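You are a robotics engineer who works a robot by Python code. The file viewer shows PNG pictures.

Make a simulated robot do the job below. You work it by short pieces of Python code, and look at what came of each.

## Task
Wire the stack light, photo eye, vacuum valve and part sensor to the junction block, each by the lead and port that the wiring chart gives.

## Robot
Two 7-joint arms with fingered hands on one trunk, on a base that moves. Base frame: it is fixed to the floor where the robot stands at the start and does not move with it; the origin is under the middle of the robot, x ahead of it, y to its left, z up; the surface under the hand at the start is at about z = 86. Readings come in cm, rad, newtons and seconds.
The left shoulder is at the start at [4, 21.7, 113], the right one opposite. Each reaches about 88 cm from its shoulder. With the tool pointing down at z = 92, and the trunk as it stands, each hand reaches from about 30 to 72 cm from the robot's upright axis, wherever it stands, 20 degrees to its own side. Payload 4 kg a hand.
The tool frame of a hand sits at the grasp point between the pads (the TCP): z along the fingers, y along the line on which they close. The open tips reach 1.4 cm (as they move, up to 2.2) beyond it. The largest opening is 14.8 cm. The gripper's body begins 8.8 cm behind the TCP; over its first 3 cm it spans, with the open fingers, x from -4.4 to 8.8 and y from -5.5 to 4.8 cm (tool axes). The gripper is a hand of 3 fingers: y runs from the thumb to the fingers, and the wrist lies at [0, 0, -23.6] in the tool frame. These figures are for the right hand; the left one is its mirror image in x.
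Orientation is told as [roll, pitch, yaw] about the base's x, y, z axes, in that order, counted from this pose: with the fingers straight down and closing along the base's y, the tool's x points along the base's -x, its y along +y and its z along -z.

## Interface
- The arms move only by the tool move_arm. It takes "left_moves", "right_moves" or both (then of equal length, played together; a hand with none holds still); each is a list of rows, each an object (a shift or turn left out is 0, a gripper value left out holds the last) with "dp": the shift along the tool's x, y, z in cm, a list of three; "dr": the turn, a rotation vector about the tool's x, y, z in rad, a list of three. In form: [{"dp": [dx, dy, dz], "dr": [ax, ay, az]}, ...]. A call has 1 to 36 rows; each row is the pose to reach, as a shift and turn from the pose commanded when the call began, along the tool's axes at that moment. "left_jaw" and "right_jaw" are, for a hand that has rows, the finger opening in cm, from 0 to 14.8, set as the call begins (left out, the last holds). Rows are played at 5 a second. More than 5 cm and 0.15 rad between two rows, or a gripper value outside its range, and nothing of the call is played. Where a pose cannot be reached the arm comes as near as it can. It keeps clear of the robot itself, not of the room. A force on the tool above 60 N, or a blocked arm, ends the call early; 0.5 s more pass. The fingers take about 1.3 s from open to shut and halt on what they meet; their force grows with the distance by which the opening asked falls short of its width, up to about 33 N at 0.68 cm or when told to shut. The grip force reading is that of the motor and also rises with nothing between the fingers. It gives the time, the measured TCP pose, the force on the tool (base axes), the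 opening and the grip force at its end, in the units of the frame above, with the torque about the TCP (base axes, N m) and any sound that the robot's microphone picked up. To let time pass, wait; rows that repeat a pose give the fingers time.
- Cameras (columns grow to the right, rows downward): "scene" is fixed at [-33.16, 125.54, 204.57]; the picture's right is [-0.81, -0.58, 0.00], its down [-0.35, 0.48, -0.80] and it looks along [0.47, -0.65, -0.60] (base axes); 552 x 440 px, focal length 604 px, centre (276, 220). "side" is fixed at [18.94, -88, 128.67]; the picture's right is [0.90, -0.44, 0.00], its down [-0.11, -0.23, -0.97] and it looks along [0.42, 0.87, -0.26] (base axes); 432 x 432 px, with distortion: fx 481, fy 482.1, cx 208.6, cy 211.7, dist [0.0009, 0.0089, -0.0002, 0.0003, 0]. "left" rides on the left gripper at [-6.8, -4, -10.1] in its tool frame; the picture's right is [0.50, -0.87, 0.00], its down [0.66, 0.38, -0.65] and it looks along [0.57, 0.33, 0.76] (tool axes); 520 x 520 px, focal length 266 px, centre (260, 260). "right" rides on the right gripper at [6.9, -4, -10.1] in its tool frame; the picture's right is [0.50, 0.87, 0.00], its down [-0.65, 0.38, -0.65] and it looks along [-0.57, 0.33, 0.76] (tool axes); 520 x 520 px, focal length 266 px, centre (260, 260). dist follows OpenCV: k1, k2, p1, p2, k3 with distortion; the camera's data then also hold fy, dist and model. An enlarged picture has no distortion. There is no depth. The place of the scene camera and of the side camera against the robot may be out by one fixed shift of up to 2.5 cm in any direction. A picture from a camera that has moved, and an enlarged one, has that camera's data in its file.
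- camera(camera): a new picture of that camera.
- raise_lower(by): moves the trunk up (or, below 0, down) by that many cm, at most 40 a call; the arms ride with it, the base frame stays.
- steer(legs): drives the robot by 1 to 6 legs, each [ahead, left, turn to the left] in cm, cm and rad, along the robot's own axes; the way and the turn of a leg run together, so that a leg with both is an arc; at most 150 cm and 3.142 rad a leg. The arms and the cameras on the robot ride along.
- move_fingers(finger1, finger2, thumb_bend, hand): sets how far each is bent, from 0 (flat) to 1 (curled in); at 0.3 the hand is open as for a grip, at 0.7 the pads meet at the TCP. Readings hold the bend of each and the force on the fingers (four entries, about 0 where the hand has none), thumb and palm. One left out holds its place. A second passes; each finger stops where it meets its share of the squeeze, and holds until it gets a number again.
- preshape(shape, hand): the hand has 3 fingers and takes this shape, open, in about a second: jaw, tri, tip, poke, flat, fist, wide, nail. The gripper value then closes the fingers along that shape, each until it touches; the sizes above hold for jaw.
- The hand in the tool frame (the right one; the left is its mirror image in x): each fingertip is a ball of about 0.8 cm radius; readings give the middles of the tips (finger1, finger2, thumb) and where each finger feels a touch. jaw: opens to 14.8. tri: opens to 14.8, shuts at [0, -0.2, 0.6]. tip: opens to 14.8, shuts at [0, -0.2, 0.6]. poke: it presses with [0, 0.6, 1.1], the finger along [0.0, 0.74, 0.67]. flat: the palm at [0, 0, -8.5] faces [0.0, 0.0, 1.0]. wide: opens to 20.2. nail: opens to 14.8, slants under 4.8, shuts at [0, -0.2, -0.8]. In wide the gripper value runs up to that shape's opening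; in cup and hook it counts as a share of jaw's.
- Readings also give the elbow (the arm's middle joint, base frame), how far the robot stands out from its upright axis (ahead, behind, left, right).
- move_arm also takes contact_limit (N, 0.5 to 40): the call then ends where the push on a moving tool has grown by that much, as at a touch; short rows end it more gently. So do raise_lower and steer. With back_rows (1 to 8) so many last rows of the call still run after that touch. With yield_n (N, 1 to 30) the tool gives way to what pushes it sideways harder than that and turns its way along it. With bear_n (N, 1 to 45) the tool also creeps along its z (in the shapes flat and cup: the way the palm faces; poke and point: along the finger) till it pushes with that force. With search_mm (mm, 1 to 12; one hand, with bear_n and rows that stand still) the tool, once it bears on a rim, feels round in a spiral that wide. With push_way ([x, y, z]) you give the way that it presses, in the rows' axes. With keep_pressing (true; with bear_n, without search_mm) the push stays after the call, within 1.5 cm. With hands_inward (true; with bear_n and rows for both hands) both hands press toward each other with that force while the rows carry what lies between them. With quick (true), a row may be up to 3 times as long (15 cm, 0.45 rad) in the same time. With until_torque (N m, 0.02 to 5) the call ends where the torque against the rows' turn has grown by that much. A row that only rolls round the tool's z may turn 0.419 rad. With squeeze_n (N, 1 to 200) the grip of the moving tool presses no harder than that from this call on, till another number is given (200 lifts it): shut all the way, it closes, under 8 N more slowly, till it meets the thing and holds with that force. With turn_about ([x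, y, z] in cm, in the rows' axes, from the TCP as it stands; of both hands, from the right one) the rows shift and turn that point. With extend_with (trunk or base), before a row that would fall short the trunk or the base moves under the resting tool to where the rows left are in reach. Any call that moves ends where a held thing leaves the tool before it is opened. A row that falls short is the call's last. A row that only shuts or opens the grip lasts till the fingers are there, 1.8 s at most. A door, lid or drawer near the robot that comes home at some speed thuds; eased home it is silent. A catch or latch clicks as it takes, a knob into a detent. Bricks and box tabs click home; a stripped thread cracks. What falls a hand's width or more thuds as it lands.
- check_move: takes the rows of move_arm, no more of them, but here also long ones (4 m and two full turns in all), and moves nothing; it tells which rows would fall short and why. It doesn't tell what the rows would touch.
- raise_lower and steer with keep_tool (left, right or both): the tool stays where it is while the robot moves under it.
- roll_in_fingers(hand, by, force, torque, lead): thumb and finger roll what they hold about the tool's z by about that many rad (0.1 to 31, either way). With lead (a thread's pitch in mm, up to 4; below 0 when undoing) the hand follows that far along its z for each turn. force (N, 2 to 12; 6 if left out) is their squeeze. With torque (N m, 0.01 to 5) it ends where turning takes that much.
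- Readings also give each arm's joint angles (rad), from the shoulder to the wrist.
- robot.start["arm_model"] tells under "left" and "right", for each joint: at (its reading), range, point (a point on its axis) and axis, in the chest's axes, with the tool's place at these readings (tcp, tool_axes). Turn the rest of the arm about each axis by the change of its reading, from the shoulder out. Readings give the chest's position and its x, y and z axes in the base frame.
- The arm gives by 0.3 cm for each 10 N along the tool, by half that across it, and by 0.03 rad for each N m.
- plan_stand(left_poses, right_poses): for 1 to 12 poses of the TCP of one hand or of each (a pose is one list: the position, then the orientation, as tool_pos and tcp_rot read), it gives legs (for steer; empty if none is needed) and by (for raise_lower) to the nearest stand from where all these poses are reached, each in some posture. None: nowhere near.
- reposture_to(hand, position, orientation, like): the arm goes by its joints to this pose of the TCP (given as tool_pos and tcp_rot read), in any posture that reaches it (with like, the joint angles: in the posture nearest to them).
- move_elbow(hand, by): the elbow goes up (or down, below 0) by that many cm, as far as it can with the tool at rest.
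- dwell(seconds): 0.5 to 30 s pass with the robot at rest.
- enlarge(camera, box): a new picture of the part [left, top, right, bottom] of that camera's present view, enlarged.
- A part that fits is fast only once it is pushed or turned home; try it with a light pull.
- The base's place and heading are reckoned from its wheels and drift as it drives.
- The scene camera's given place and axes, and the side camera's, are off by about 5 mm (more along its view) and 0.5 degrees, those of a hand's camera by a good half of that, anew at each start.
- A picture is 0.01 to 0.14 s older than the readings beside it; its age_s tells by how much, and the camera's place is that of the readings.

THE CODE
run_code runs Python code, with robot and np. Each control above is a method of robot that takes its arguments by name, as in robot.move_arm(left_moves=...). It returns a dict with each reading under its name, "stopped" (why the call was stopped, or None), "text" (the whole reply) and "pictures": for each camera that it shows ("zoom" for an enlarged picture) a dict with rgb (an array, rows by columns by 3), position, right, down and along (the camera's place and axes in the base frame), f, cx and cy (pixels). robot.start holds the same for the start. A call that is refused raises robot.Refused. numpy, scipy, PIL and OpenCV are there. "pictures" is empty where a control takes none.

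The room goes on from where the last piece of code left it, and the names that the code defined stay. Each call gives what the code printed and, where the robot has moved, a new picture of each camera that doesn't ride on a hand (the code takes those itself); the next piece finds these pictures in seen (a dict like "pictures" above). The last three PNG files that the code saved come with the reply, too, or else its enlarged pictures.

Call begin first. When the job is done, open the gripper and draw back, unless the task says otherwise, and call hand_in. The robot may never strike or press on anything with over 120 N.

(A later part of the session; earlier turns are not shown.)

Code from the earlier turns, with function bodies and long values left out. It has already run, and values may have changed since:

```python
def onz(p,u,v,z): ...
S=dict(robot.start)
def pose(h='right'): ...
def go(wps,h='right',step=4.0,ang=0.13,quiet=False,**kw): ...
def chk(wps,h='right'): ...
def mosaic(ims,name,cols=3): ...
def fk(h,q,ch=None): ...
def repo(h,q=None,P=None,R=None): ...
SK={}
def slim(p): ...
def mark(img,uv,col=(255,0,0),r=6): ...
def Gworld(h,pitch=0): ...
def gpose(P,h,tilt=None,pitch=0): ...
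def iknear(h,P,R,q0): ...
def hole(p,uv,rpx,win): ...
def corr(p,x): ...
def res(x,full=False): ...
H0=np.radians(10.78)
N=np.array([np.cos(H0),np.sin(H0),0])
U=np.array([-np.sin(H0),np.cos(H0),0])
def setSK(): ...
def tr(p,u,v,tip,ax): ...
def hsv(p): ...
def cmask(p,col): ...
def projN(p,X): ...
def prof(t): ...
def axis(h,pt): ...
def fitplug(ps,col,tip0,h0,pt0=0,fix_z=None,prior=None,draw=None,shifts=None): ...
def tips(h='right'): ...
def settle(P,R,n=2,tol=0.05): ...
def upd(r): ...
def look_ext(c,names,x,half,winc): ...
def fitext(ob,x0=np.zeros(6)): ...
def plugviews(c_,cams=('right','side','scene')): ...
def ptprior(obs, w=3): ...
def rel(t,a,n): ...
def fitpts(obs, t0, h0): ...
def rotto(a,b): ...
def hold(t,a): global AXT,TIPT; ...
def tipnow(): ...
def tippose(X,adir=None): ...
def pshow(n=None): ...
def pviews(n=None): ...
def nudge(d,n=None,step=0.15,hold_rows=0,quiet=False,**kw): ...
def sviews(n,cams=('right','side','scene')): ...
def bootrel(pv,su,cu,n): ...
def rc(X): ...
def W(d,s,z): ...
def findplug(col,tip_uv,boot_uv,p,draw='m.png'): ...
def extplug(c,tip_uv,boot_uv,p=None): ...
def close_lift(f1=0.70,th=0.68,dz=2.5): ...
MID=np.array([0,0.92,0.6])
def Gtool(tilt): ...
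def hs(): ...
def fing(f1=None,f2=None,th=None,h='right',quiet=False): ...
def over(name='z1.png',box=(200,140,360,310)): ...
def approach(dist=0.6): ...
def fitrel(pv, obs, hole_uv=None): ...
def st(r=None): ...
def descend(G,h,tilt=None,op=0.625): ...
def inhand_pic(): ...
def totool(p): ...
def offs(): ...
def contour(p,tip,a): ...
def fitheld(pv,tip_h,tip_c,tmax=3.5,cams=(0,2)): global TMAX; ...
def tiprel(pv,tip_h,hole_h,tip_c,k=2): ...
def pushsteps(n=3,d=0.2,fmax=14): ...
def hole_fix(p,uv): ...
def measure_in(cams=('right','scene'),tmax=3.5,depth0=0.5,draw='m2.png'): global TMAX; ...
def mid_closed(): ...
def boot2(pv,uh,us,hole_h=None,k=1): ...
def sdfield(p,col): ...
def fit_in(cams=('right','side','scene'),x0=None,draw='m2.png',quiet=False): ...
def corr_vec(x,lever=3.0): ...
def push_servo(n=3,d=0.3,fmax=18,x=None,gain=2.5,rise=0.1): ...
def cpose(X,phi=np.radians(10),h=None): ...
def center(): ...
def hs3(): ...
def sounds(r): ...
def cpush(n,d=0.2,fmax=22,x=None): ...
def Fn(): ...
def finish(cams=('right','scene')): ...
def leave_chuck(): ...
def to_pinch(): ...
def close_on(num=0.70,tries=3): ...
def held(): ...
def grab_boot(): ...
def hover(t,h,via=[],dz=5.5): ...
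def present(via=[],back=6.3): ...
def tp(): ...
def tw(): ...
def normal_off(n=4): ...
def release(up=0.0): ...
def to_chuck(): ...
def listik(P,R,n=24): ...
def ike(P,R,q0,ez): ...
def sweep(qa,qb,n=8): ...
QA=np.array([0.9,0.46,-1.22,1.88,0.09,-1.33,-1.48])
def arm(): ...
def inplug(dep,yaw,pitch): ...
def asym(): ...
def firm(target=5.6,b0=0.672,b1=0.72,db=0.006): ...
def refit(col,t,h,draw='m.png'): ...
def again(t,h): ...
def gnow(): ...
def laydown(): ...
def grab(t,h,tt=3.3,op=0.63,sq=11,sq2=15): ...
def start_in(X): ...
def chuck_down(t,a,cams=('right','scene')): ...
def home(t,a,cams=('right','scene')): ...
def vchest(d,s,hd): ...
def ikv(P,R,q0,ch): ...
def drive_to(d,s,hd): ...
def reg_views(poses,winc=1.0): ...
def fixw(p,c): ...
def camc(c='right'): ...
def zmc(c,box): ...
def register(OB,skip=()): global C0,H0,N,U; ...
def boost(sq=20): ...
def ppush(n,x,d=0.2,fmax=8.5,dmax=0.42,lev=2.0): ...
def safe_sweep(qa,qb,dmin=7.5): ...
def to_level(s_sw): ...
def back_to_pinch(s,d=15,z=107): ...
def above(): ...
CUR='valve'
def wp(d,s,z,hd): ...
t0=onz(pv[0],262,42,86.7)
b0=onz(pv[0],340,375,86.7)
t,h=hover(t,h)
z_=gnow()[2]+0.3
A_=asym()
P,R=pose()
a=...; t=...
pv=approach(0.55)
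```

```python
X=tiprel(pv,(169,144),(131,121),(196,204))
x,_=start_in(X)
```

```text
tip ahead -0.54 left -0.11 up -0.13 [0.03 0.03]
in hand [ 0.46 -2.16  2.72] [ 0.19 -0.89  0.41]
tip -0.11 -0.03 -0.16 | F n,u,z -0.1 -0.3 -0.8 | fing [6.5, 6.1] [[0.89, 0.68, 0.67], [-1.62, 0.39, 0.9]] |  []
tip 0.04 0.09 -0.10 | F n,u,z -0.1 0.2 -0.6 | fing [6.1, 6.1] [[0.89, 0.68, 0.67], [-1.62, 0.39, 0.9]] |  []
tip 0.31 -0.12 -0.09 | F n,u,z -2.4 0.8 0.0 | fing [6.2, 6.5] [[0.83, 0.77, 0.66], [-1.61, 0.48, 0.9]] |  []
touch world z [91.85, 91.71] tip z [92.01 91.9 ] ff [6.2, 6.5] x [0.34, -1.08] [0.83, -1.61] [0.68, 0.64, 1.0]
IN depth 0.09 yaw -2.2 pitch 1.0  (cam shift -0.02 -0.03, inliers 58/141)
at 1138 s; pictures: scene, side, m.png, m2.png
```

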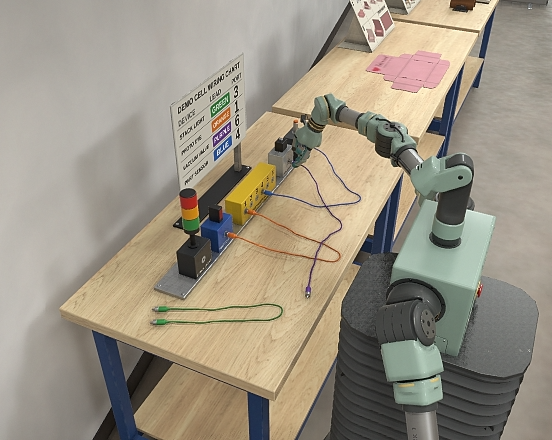

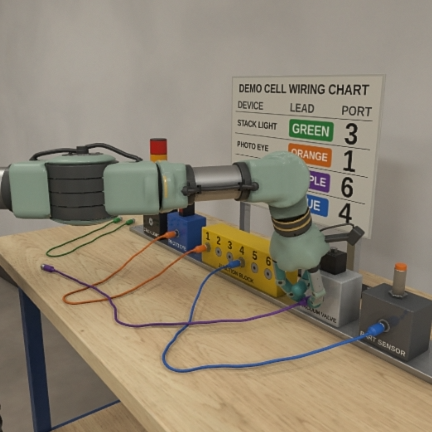

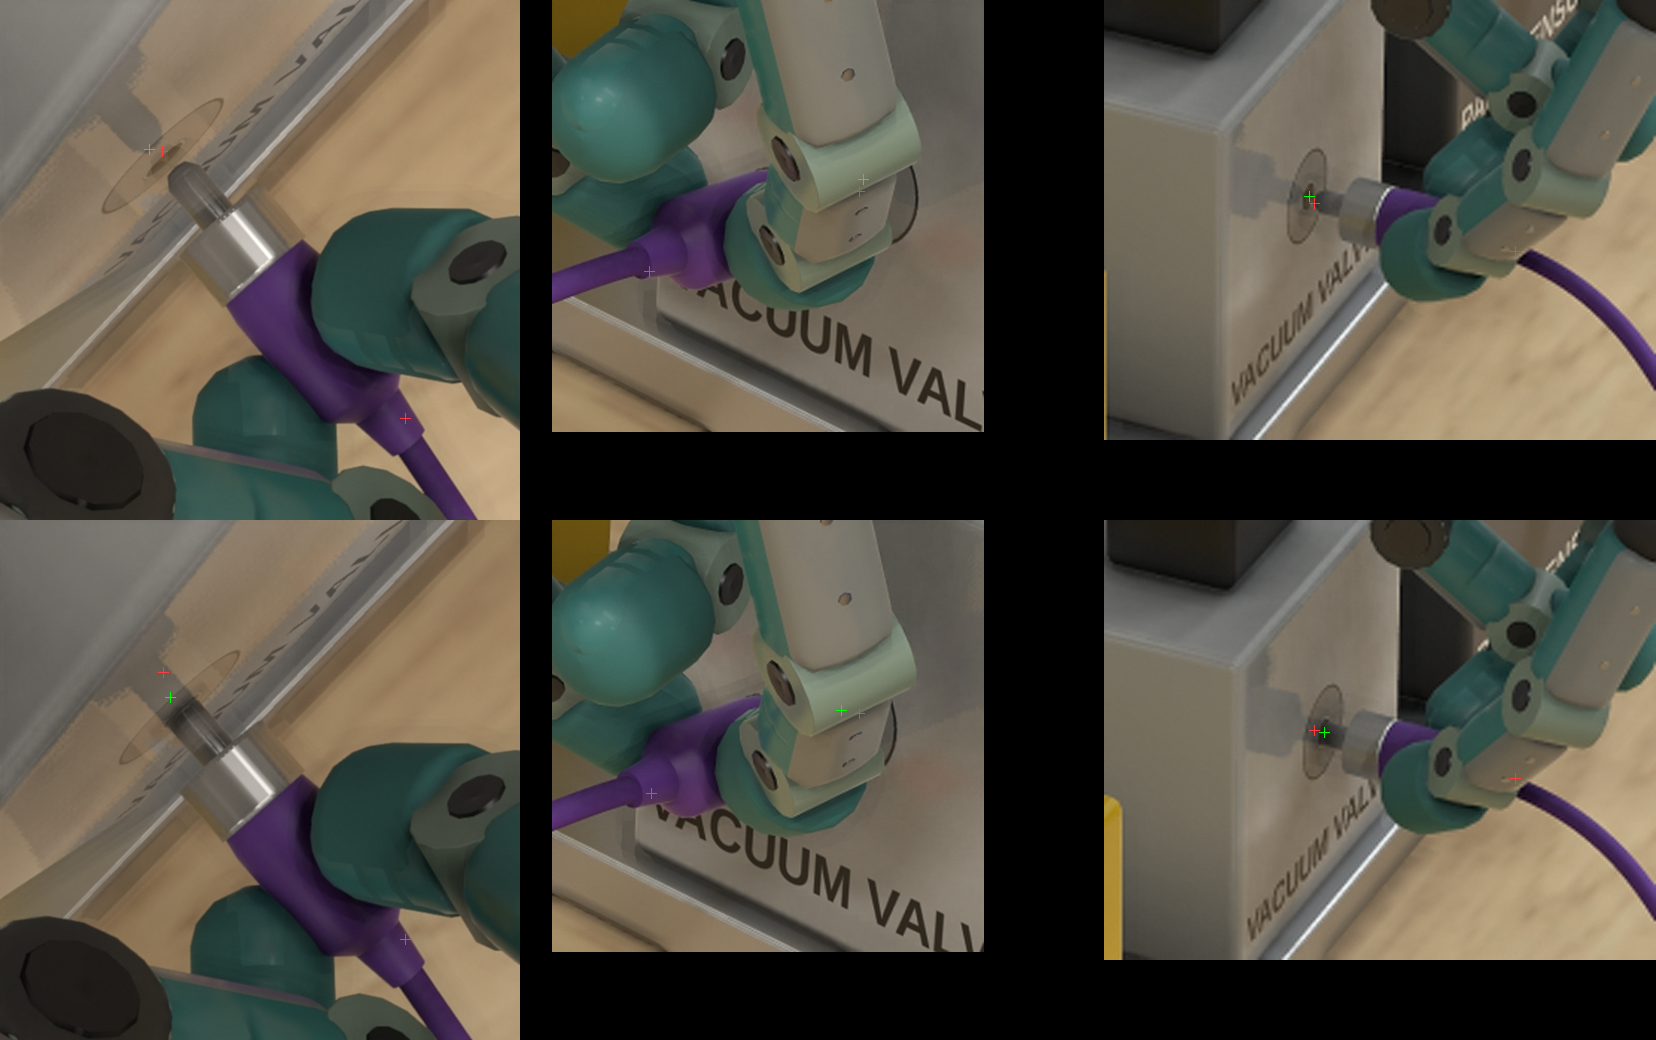

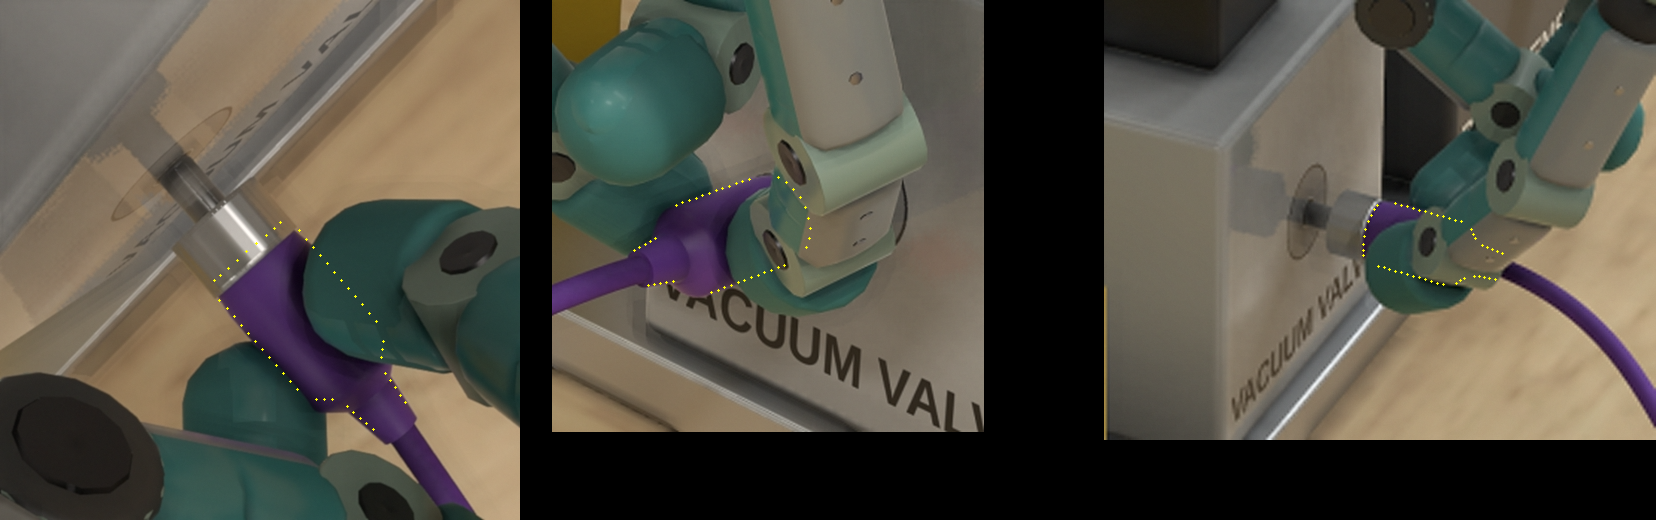

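```python
x=ppush(7,x,d=0.18,fmax=8.5,dmax=0.42); tw()
```

```text
tip 0.38 -0.08 -0.10 | F n,u,z -3.4 1.0 0.4 | fing [6.3, 6.5] [[0.83, 0.77, 0.66], [-1.66, 0.53, 1.0]] |  []
IN depth 0.16 yaw -2.7 pitch 0.1  (cam shift -0.11 -0.07, inliers 69/141)
tip 0.67 -0.24 0.05 | F n,u,z -4.2 0.8 -0.0 | fing [6.0, 6.8] [[0.75, 0.94, 0.61], [-1.51, 0.6, 1.04]] |  []
IN depth 0.20 yaw -0.7 pitch -0.6  (cam shift -0.01 -0.19, inliers 66/141)
tip 0.67 -0.22 0.11 | F n,u,z -5.8 0.8 0.5 | fing [6.2, 7.2] [[0.71, 1.04, 0.72], [-1.75, 0.66, 0.93]] |  []
IN depth 0.26 yaw 0.1 pitch 1.3  (cam shift -0.01 -0.00, inliers 64/141)
tip 0.83 -0.13 -0.05 | F n,u,z -6.2 0.7 0.7 | fing [6.3, 7.3] [[0.71, 1.04, 0.72], [-1.75, 0.66, 0.93]] |  []
IN depth 0.32 yaw 0.3 pitch 1.4  (cam shift -0.03 -0.12, inliers 66/141)
tip 1.07 -0.17 -0.00 | F n,u,z -7.4 1.0 0.5 | fing [6.6, 7.5] [[0.6, 1.14, 0.63], [-1.75, 0.66, 0.93]] |  []
IN depth 0.35 yaw -0.7 pitch 1.6  (cam shift -0.15 -0.06, inliers 66/141)
tip 1.16 -0.29 0.07 | F n,u,z -8.2 0.7 1.2 | fing [6.5, 7.5] [[0.64, 1.27, 0.7], [-1.75, 0.66, 0.93]] |  []
IN depth 0.38 yaw -0.2 pitch -0.0  (cam shift -0.05 -0.06, inliers 62/141)
tip 1.24 -0.27 0.19 | F n,u,z -8.9 0.9 1.1 | fing [6.7, 7.3] [[0.64, 1.27, 0.7], [-1.75, 0.66, 0.93]] |  []
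IN depth 0.40 yaw -1.4 pitch 0.8  (cam shift -0.05 -0.18, inliers 63/141)
touch world z [92.01, 91.86] tip z [92.07 92.1 ] ff [6.7, 7.3] x [-0.04, -1.21] [0.64, -1.75] [0.68, 0.63, 1.0]
at 1145 s; pictures: scene, side, m2.png
```

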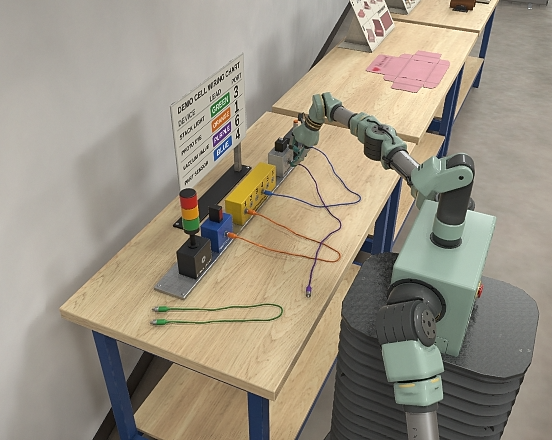

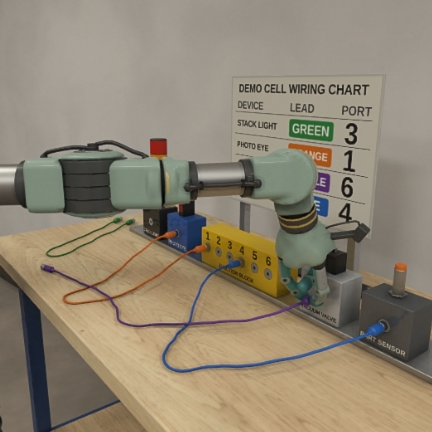

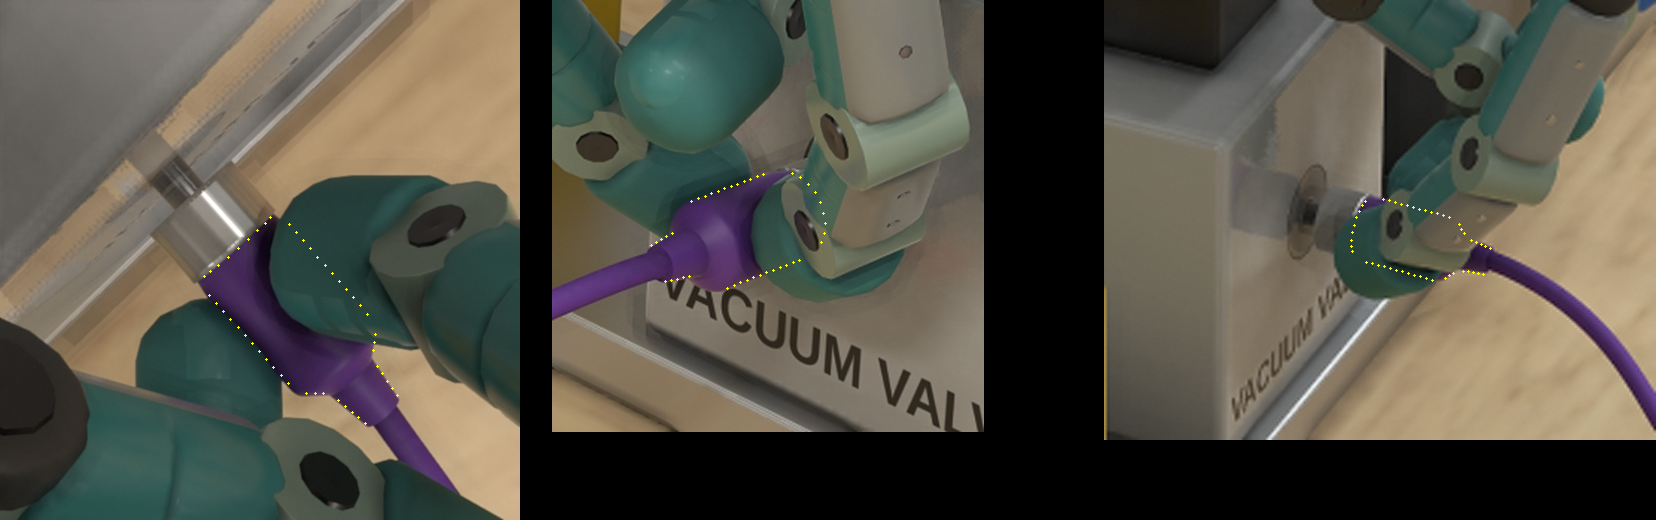

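```python
x,(tin,ain)=release()
def centre_on(t,a):
    g=gnow(); d=(t-a*3.0)-g; nudge(U*(d@U),step=0.2,hold_rows=1,quiet=True); print('shift',d@U)
if x[0]>0.25:
    centre_on(tin,ain); upd(robot.dwell(seconds=2)); x,(tin,ain)=fit_in()
```

```text
tip 1.08 -0.13 0.11 | F n,u,z -5.5 0.6 -0.0 | fing [6.0, 6.2] [[0.67, 1.1, 0.79], [-1.67, 0.59, 0.94]] |  []
tip 1.08 -0.15 0.17 | F n,u,z -2.9 1.0 -0.2 | fing [5.6, 5.9] [[0.58, 0.98, 0.72], [-1.7, 0.46, 0.95]] |  []
tip 1.03 -0.16 0.15 | F n,u,z -1.9 1.1 -0.0 | fing [5.8, 5.8] [[0.58, 0.98, 0.72], [-1.7, 0.46, 0.95]] |  []
IN depth 0.41 yaw -1.5 pitch 0.8  (cam shift 0.03 -0.16, inliers 63/141)
no touch [0.0, 0.1]
bend [0.61, 0.6, 1.0] tips [[2.04, 1.21, 0.66], [-2.32, 1.38, 0.71]] ff [0.0, 0.1] 0.0 touch None F [-0.16, -0.02, -0.24] z [92.06 91.91]
IN depth 0.41 yaw -0.7 pitch 1.4  (cam shift 0.05 -0.20, inliers 92/141)
shift 0.46999736533447134
IN depth 0.41 yaw -0.7 pitch 1.4  (cam shift -0.04 -0.07, inliers 90/141)
at 1152 s; pictures: scene, side, m2.png
```

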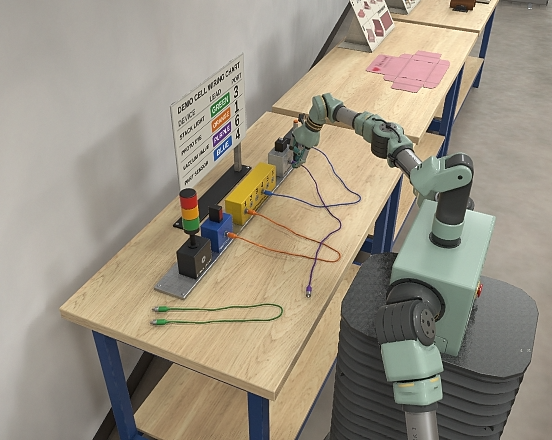

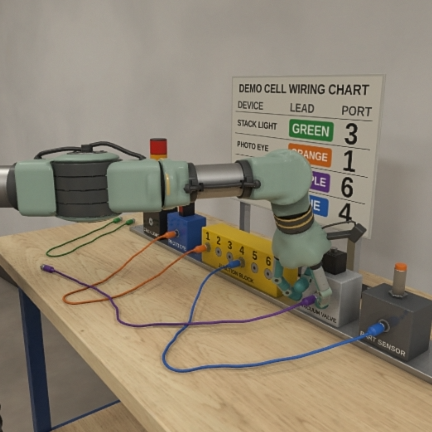

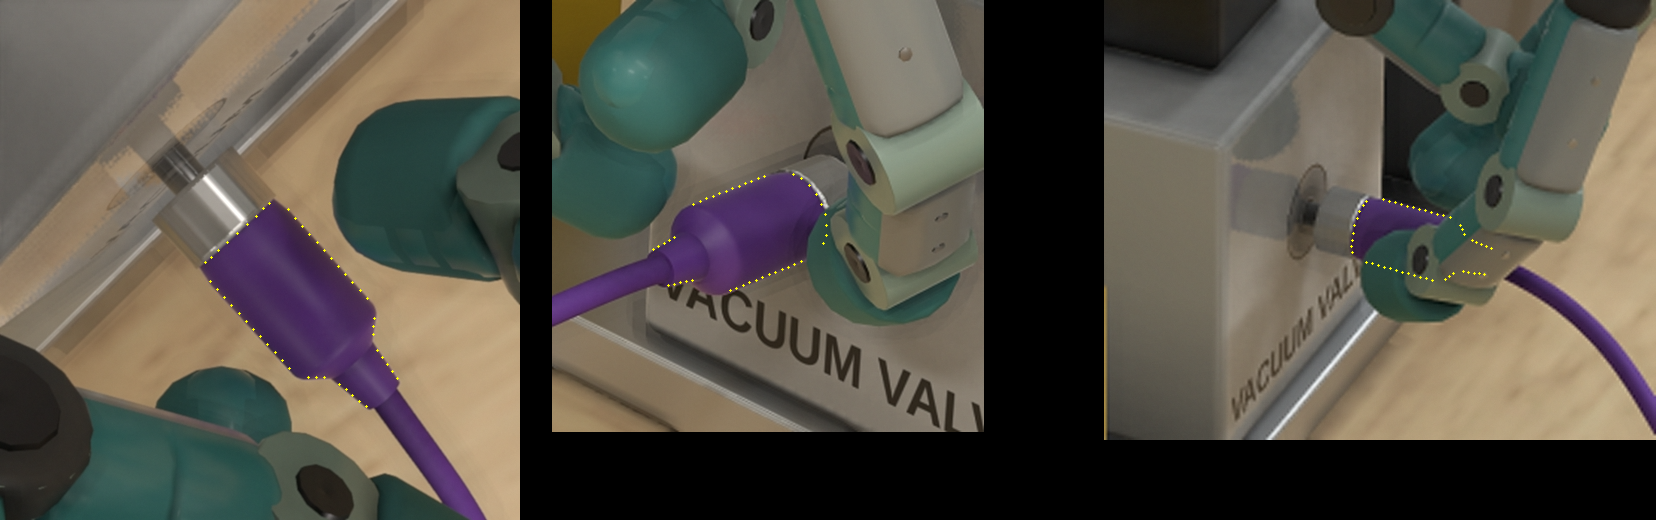

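```python
to_chuck(); arm()
r=chk([cpose(SK[CUR]-N*7+[0,0,9]),cpose(SK[CUR]-N*3+[0,0,4]),cpose(SK[CUR]-N*2.0)])
q=np.array(S['right_joint angles'])
for phi in (55,40,25,10):
    q,e=ike(*cpose(SK[CUR]-N*7+[0,0,9],np.radians(phi)),q,114); print(phi,np.round(q,2),round(e,2))
for ez in (100,106,112):
    q2,e=ike(*cpose(SK[CUR]-N*2.5),q,ez); print(ez,np.round(q2,2),round(e,2),np.round(rc(fk('right',q2)[2][3])))
    q2,e=ike(*cpose(SK[CUR]-N*2.5),QA,ez); print(ez,np.round(q2,2),round(e,2),np.round(rc(fk('right',q2)[2][3])))
```

```text
[0.62, 0.61, 0.6] [[2.12, 1.16, 0.59], [-2.07, 1.15, 0.6], [0.0, -2.54, 0.54]] 3.53
q [1.908, 1.089, -1.77, 0.913, -1.831, 1.6, -0.864] elbow [ 43.1 -16.6 118.8] wrist [ 17.5 -24.8 123.7] F [0.9, 0.3, -0.1] None
every row is in reach
right fingertips at the last pose, as now bent (base frame): [[70.0, -28.3, 90.3], [69.2, -24.2, 90.3], [70.3, -26.1, 94.1]]
55 [ 1.62  1.24 -1.38  1.23 -2.03  1.41 -0.43] 0.0
40 [ 1.75  1.4  -1.69  1.45 -1.84  0.9  -0.17] 0.0
25 [ 2.12  1.48 -2.25  1.57 -1.82  0.37  0.13] 0.0
10 [ 2.24  1.49 -2.57  1.6  -1.01 -0.2  -0.41] 0.0
100 [ 0.51  1.22 -0.66  1.33 -2.86 -0.03  1.03] 0.04 [ 53. -20. 102.]
100 [ 0.43  1.18 -0.51  1.33 -1.27  0.08 -0.68] 0.0 [ 54. -19. 100.]
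106 [ 0.92  1.31 -1.29  1.33 -1.53 -0.23 -0.  ] 0.0 [ 52. -20. 106.]
106 [ 0.67  1.27 -0.92  1.32  1.2   0.11 -3.  ] 0.15 [ 53. -20. 104.]
112 [ 1.68  1.25 -2.36  1.33 -1.22 -0.55  0.16] 0.0 [ 49. -20. 112.]
112 [ 0.89  1.3  -1.23  1.3   1.24  0.21 -3.  ] 0.45 [ 52. -20. 106.]
at 1163 s; pictures: scene, side
```

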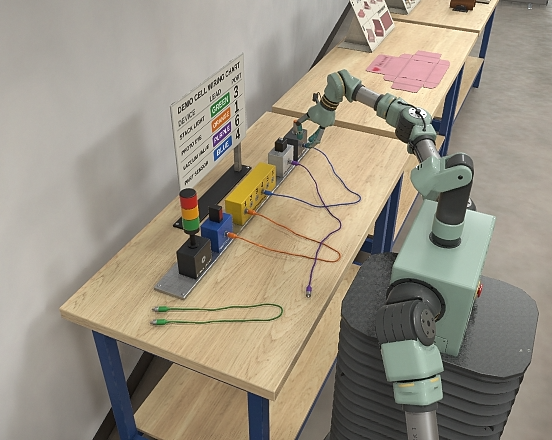

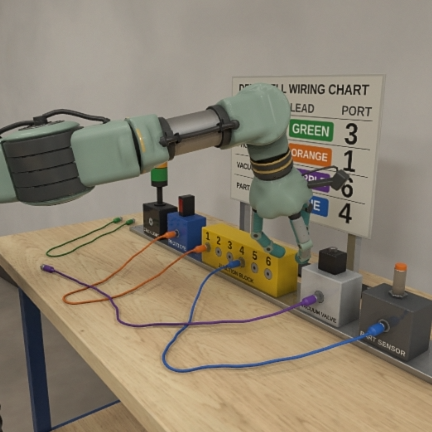

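```python
go([cpose(SK[CUR]-N*7+[0,0,9])],step=2,ang=0.08,quiet=True); arm()
above()
```

```text
q [0.066, 1.215, 0.122, 1.613, -2.03, 0.428, -0.113] elbow [ 58.3 -19.9 100.5] wrist [ 31.1 -22.9 104.9] F [0.8, 0.3, -0.8] None
every row is in reach
right fingertips at the last pose, as now bent (base frame): [[70.0, -28.4, 90.2], [69.2, -24.1, 90.2], [70.3, -26.1, 94.1]]
q [0.215, 1.192, 0.0, 1.546, -2.009, 0.433, -0.161] elbow [ 56.2 -19.6 100.4] wrist [ 29.2 -23.  104.7] F [-0.3, -0.5, 0.0] None
q [0.293, 1.114, -0.117, 1.428, -1.852, 0.363, -0.37] elbow [ 54.6 -18.2  97.7] wrist [ 27.3 -23.1 100. ] F [0.6, 0.5, 0.2] None
at 1171 s; pictures: scene, side, m.png
```

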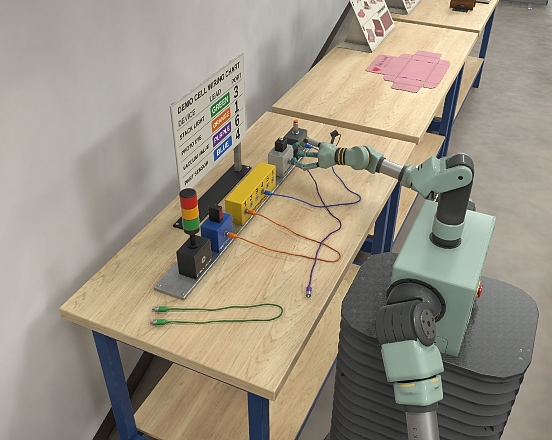

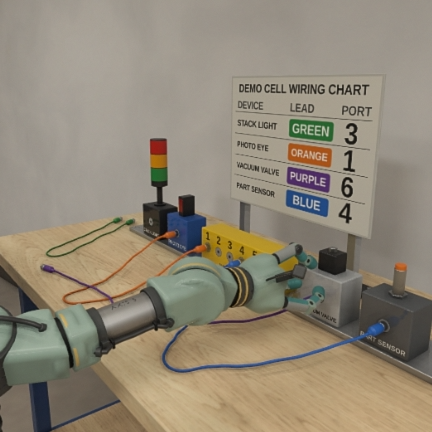

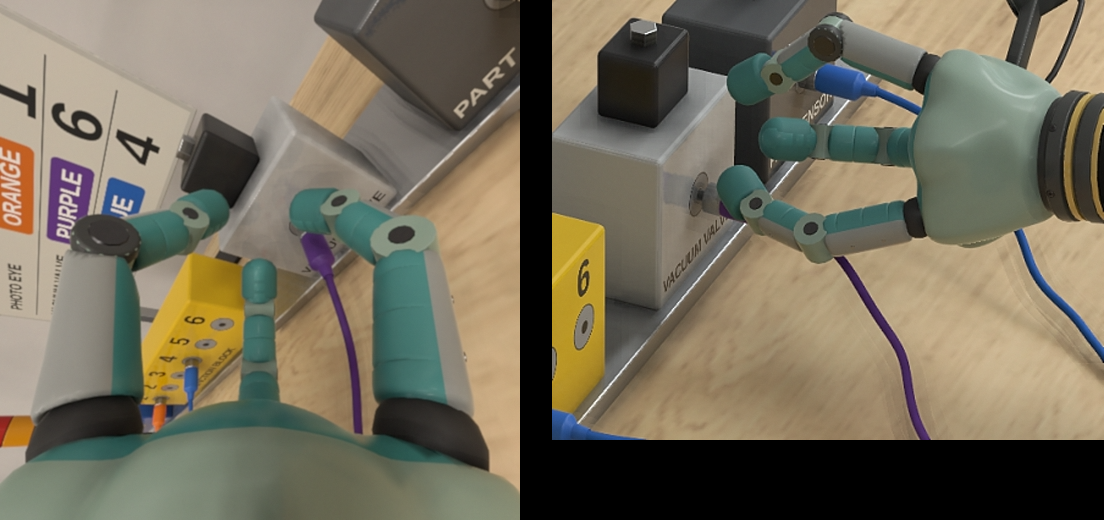

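```python
x,(t,a)=chuck_down(tin,ain)
```

```text
q [0.29, 1.077, -0.133, 1.384, -1.791, 0.325, -0.449] elbow [ 54.2 -17.6  96.4] wrist [ 27.  -23.1  97.5] F [-0.7, -1.2, 1.3] None
q [0.276, 1.052, -0.133, 1.363, -1.728, 0.304, -0.527] elbow [ 54.2 -17.2  96.1] wrist [ 27.1 -22.9  95.9] F [0.3, -0.9, -1.0] None
tips [[2.21, 1.25, 0.6], [-2.25, 1.28, 0.62], [-0.02, -2.62, 0.55]] ff [0.0, 0.0, 0.1, 0.1, 0.0, 0.0] w 3.53 F nuz 0.1 -0.9 -1.0 T [0.02, -0.01, 0.02]
IN depth 0.42 yaw -0.4 pitch 1.0  (cam shift -0.04 -0.27, inliers 84/92)
centre off [ 0.07  0.   -0.01]
at 1173 s; pictures: scene, side, m2.png
```

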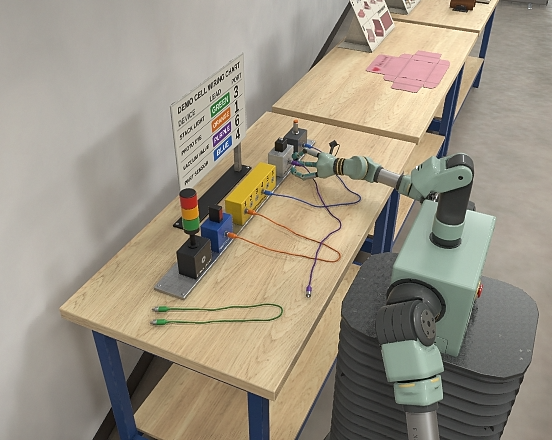

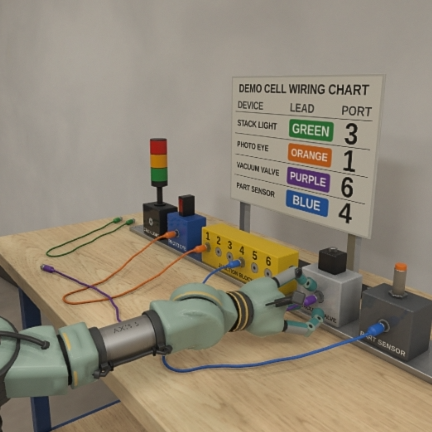

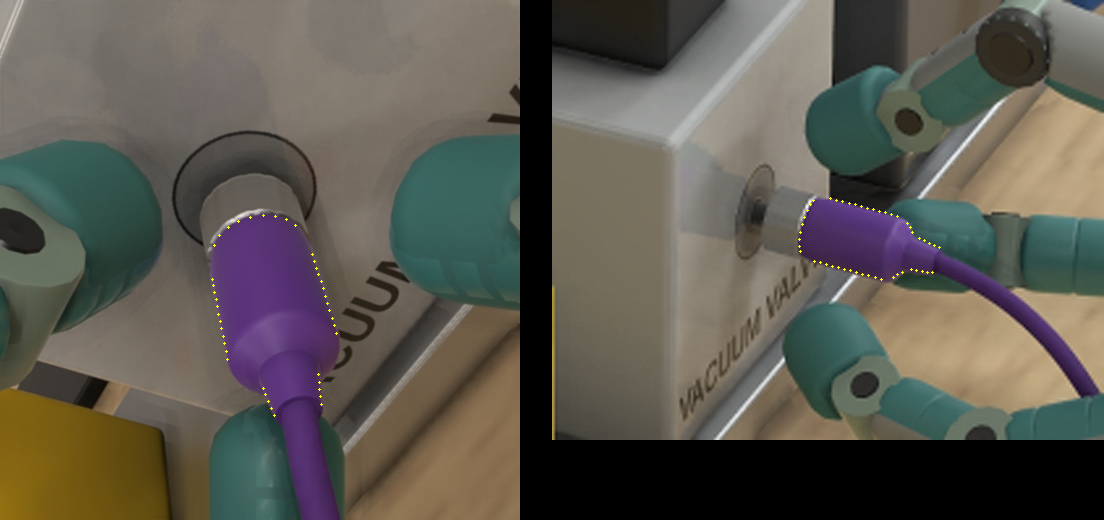

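```python
ok=home(t,a); print(ok)
if ok: leave_chuck()
```

```text
tips [[1.17, 0.64, 0.49], [-1.13, 0.56, 0.64], [-0.05, -1.18, 0.46]] ff [15.5, 16.5, 0.0, 0.0, 15.9, 0.1] w 1.02 F nuz 0.2 0.3 0.1 T [0.02, -0.02, 0.04]
IN depth 0.40 yaw -1.7 pitch 1.2  (cam shift -0.05 -0.23, inliers 49/92)
tips [[1.17, 0.64, 0.49], [-1.13, 0.56, 0.64], [-0.05, -1.18, 0.46]] ff [16.7, 18.3, 0.0, 0.0, 16.5, 0.1] w 0.98 F nuz -1.8 0.8 -0.1 T [0.03, -0.02, 0.02]
   []
IN depth 0.40 yaw -1.7 pitch 0.8  (cam shift 0.05 -0.05, inliers 49/92)
tips [[1.17, 0.64, 0.49], [-1.13, 0.56, 0.64], [0.03, -1.12, 0.52]] ff [22.5, 25.1, 0.0, 0.0, 22.5, 0.0] w 1.05 F nuz -4.9 1.9 0.5 T [-0.02, 0.01, 0.06]
   []
IN depth 0.39 yaw -1.2 pitch 1.0  (cam shift -0.04 -0.05, inliers 46/92)
tips [[1.17, 0.64, 0.49], [-1.06, 0.7, 0.57], [0.03, -1.12, 0.52]] ff [24.1, 25.8, 0.1, 0.0, 23.4, 0.0] w 1.05 F nuz -9.4 2.0 0.0 T [0.01, -0.02, 0.03]
   []
IN depth 0.41 yaw -0.5 pitch 0.9  (cam shift -0.06 -0.03, inliers 47/92)
tips [[1.01, 0.65, 0.49], [-1.06, 0.7, 0.57], [0.03, -1.12, 0.52]] ff [25.3, 26.8, 0.0, 0.0, 23.6, 0.1] w 1.07 F nuz -11.3 1.8 0.1 T [-0.01, 0.03, 0.03]
   []
IN depth 0.45 yaw -1.0 pitch 0.6  (cam shift -0.06 -0.15, inliers 47/92)
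tips [[0.99, 0.72, 0.47], [-1.06, 0.7, 0.57], [0.03, -1.12, 0.52]] ff [24.7, 27.1, 0.0, 0.1, 22.8, 0.0] w 1.08 F nuz -12.6 2.3 -0.2 T [-0.03, -0.01, 0.07]
   ['heard: snap']
IN depth 0.84 yaw -1.2 pitch 0.4  (cam shift -0.05 -0.06, inliers 47/92)
tips [[1.1, 0.64, 0.5], [-1.1, 0.53, 0.57], [0.03, -1.12, 0.52]] ff [20.5, 24.4, 0.0, 0.1, 20.4, 0.1] w 1.09 F nuz 5.2 1.7 0.0 T [0.0, 0.0, 0.05]
IN depth 0.84 yaw -0.4 pitch -0.3  (cam shift 0.02 0.04, inliers 45/92)
tips [[2.25, 1.38, 0.56], [-2.22, 1.39, 0.61], [-0.02, -2.61, 0.45]] ff [0.1, 0.1, 0.0, 0.0, 0.0, 0.1] w 3.76 F nuz 0.4 0.2 0.0 T [-0.03, 0.02, 0.01]
[]
IN depth 0.85 yaw 0.3 pitch -0.5  (cam shift 0.04 -0.01, inliers 85/92)
True
right pos [65.81, -27.11, 99.92] rot [-1.396, 0.002, 1.751] F [0.3, 0.0, 0.7] w 3.76 g 0.1 stop None t 1191.7
at 1192 s; pictures: scene, side, m2.png
```

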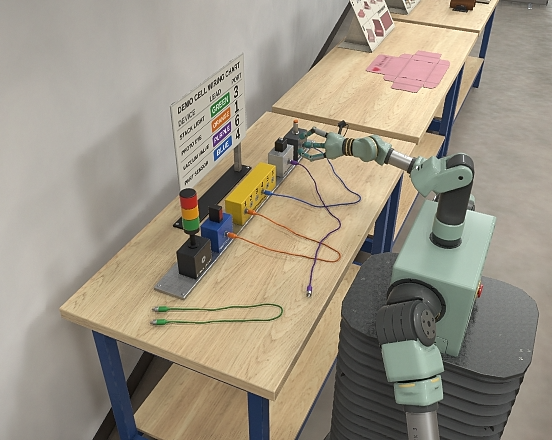

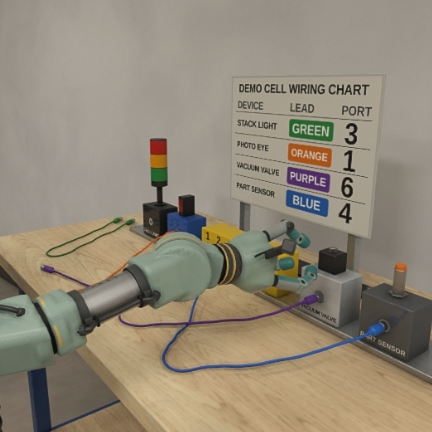

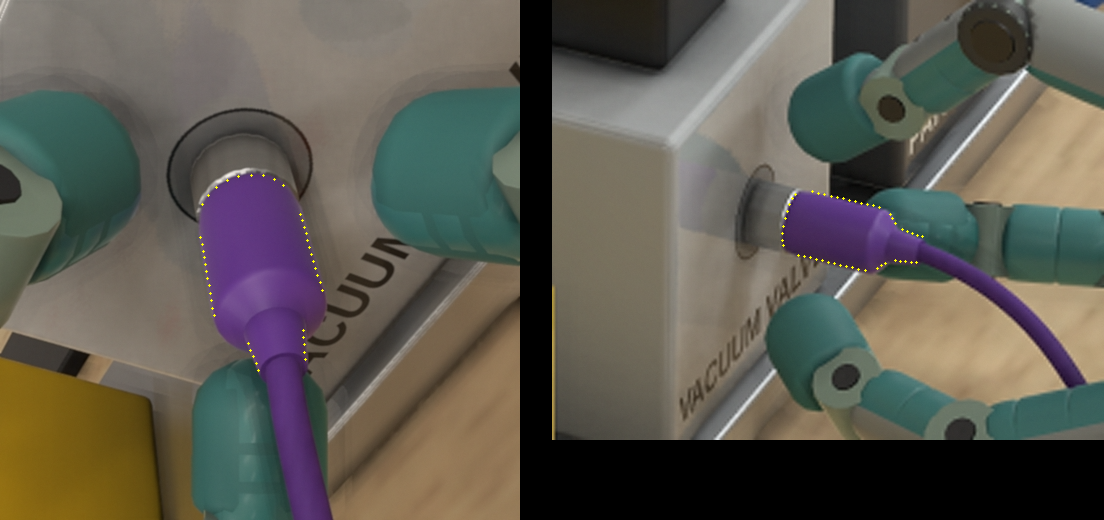

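```python
go([cpose(W(12,-22,104))],step=3,quiet=True)
r=chk([gpose(W(16,-20,104),H0),gpose(W(20,5,103),H0+0.7)])
assert 'fall short' not in r['text']
go([gpose(W(16,-20,104),H0)],step=3,ang=0.08,quiet=True); arm(); to_pinch()
go([gpose(W(20,5,103),H0+0.7)],step=3,ang=0.1,quiet=True); arm()
zP=zmc('scene',[285,260,335,310]); mosaic([zP['rgb']],'m.png',1)
```

```text
every row is in reach
right fingertips at the last pose, as now bent (base frame): [[48.4, -3.6, 102.9], [45.0, -0.8, 102.9], [48.9, 0.5, 104.6]]
q [-0.504, 1.93, 0.559, 1.456, -1.703, 1.433, -0.328] elbow [ 52.9 -19.1 124.1] wrist [ 25.4 -20.  126.7] F [-1.0, -0.5, 0.0] None
bend [0.47, 0.47, 1.0] tips [[4.38, 2.58, 0.65], [-4.38, 2.52, 0.55]] ff [0.1, 0.1] 0.1 touch None F [-0.02, -0.01, 0.01] z [103.21 103.36]
q [-0.613, 2.035, 0.761, 2.018, -1.56, 1.258, -0.314] elbow [ 49.8 -17.7 126.4] wrist [ 27.5  -0.9 125.4] F [-0.2, 0.5, 0.3] None
at 1202 s; pictures: scene, side, m.png
```

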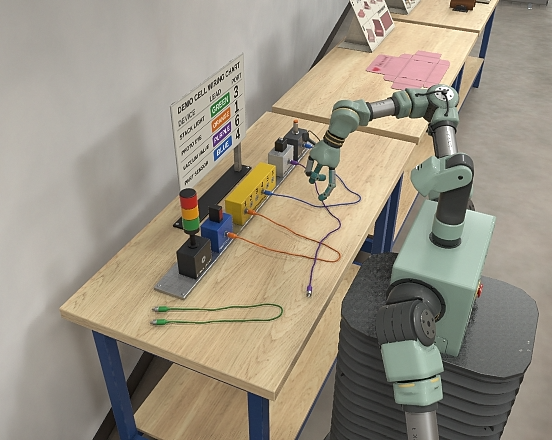

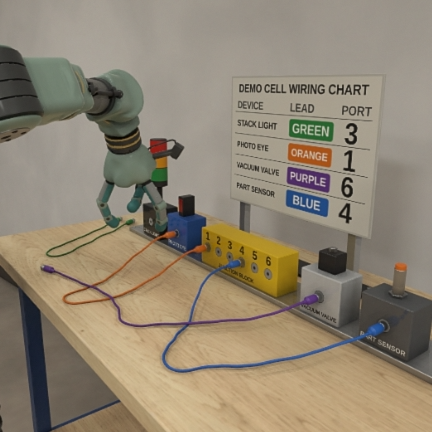

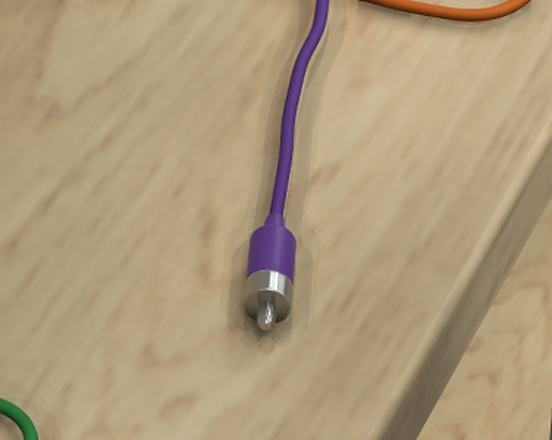

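```python
q0=np.array(S['right_joint angles'])
for (d_,s_,z_) in ((20,5,107),(22,-10,107)):
    Pq,Rq=gpose(W(d_,s_,z_),H0+0.5)
    qa,e=iknear('right',Pq,Rq,q0); qb,e2=ike(Pq,Rq,np.array([2.1,1.2,-1.9,1.96,-1.8,1.5,-0.4]),118); print(np.round(qa,2),np.round(qb,2),e,e2); sweep(qa,qb,6)
```

```text
[-0.46  2.14  0.66  1.99 -1.5   1.25 -0.11] [ 1.83  1.15 -1.33  1.99 -2.04  1.92 -0.23] 0.001800882896112551 1.054761902320458e-12
0.00 tcp [ 19.   5. 108.] cam [ 17.  -1. 119.] wrist [ 28.   1. 129.] elbow [ 51. -15. 131.]
0.17 tcp [ 23.  -4. 109.] cam [ 22. -11. 120.] wrist [ 33.  -7. 130.] elbow [ 58. -19. 128.]
0.33 tcp [ 25.  -9. 107.] cam [ 25. -17. 117.] wrist [ 36. -13. 128.] elbow [ 62. -21. 122.]
0.50 tcp [ 25.  -8. 104.] cam [ 25. -17. 113.] wrist [ 36. -14. 125.] elbow [ 61. -22. 116.]
0.67 tcp [ 23.  -4. 103.] cam [ 22. -13. 112.] wrist [ 33. -12. 123.] elbow [ 57. -22. 112.]
0.83 tcp [ 21.   1. 104.] cam [ 19.  -7. 114.] wrist [ 30.  -6. 125.] elbow [ 50. -20. 113.]
1.00 tcp [ 19.   5. 108.] cam [ 17.  -1. 119.] wrist [ 28.   1. 129.] elbow [ 45. -18. 118.]
[-0.14  1.96  0.28  1.75 -1.48  1.44 -0.66] [ 2.24  1.39 -1.8   1.75 -1.93  1.89 -0.71] 0.0008689836155492269 2.081997220665999e-13
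0.00 tcp [ 21. -10. 108.] cam [ 19. -16. 119.] wrist [ 30. -14. 129.] elbow [ 57. -19. 127.]
0.17 tcp [ 25. -15. 107.] cam [ 23. -22. 118.] wrist [ 34. -19. 128.] elbow [ 62. -21. 124.]
0.33 tcp [ 27. -16. 105.] cam [ 25. -24. 115.] wrist [ 37. -22. 126.] elbow [ 64. -22. 119.]
0.50 tcp [ 26. -15. 103.] cam [ 25. -24. 113.] wrist [ 36. -22. 123.] elbow [ 63. -22. 116.]
0.67 tcp [ 25. -13. 103.] cam [ 22. -21. 112.] wrist [ 34. -21. 123.] elbow [ 60. -22. 114.]
0.83 tcp [ 23. -10. 104.] cam [ 20. -18. 114.] wrist [ 31. -18. 125.] elbow [ 57. -22. 115.]
1.00 tcp [ 21. -10. 108.] cam [ 19. -16. 119.] wrist [ 30. -14. 129.] elbow [ 54. -21. 118.]
at 1202 s; pictures: none, as the robot has not moved
```

```python
go([gpose(W(22,-10,107),H0+0.5)],step=3,ang=0.1,quiet=True); arm()
repo('right',qb)
CUR='6'
t,h=extplug('scene',(265,324),(276,216),zP); print(rc(t),np.degrees(h))
fing(0.52,0.52,quiet=True)
go([gpose(W(24,12,102),np.radians(80))],step=3,ang=0.1,quiet=True); arm()
t,h=hover(t,h); print(grab(t,h,sq2=13))
```

```text
q [-0.3, 1.838, 0.593, 1.744, -1.688, 1.658, -0.674] elbow [ 56.1 -20.6 122.6] wrist [ 30.4 -14.6 129.9] F [0.3, 0.1, -0.3] None
right pos [47.98, -16.66, 107.95] rot [-0.424, 0.002, 2.253] F [0.1, -0.2, -0.1] w 4.77 g 0.0 stop None t 1209.3
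  q [2.175, 1.407, -1.707, 1.765, -1.958, 1.925, -0.717] elbow [17.81, -33.97, 117.57]
[31.22 32.73 86.7 ] 119.13115446403988
q [1.967, 1.134, -1.651, 2.089, -1.653, 1.578, -0.712] elbow [ 45.2 -17.2 119.4] wrist [ 27.7   3.3 124.7] F [0.7, -0.8, -0.4] None
[1.716, 0.703, -1.689, 2.194, -1.672, 1.302, -0.826] [ 32.8   -6.84 117.07] None
fit tip [30.58 23.25 86.7 ] head 120.7 pitch 0.0 med res 0.021 n [49]
score 0.034
[31.47 32.85 86.7 ] 120.68406453953628
no touch [0.2, 0.3]
lat -0.13249611278077844 along -3.538601809479949
touch world z [87.01, 87.09] tip z [87.24 87.22] ff [0.3, 0.2] x [0.84, -0.71] [1.47, -1.39] [0.65, 0.66, 1.0]
touch world z [87.02, 86.97] tip z [87.11 87.21] ff [1.2, 1.4] x [0.79, -0.61] [1.39, -1.33] [0.65, 0.66, 1.0]
touch world z [86.91, 86.87] tip z [87.1  87.01] ff [1.5, 1.2] x [0.78, -0.71] [1.36, -1.3] [0.66, 0.66, 1.0]
touch world z [86.75, 86.83] tip z [87.07 87.07] ff [6.8, 5.5] x [0.93, -0.64] [1.43, -1.11] [0.65, 0.67, 1.0]
touch world z [87.74, 87.8] tip z [87.89 87.9 ] ff [3.5, 3.4] x [1.03, -0.33] [1.61, -0.98] [0.64, 0.66, 1.0]
touch below tip [-0.05  0.39] ff [4.4, 4.0] [[1.42, 0.76, 0.86], [-0.79, -0.02, 0.47]]
asym 0.63 0.78 0.39
True
at 1234 s; pictures: scene, side, m2.png, m.png
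```

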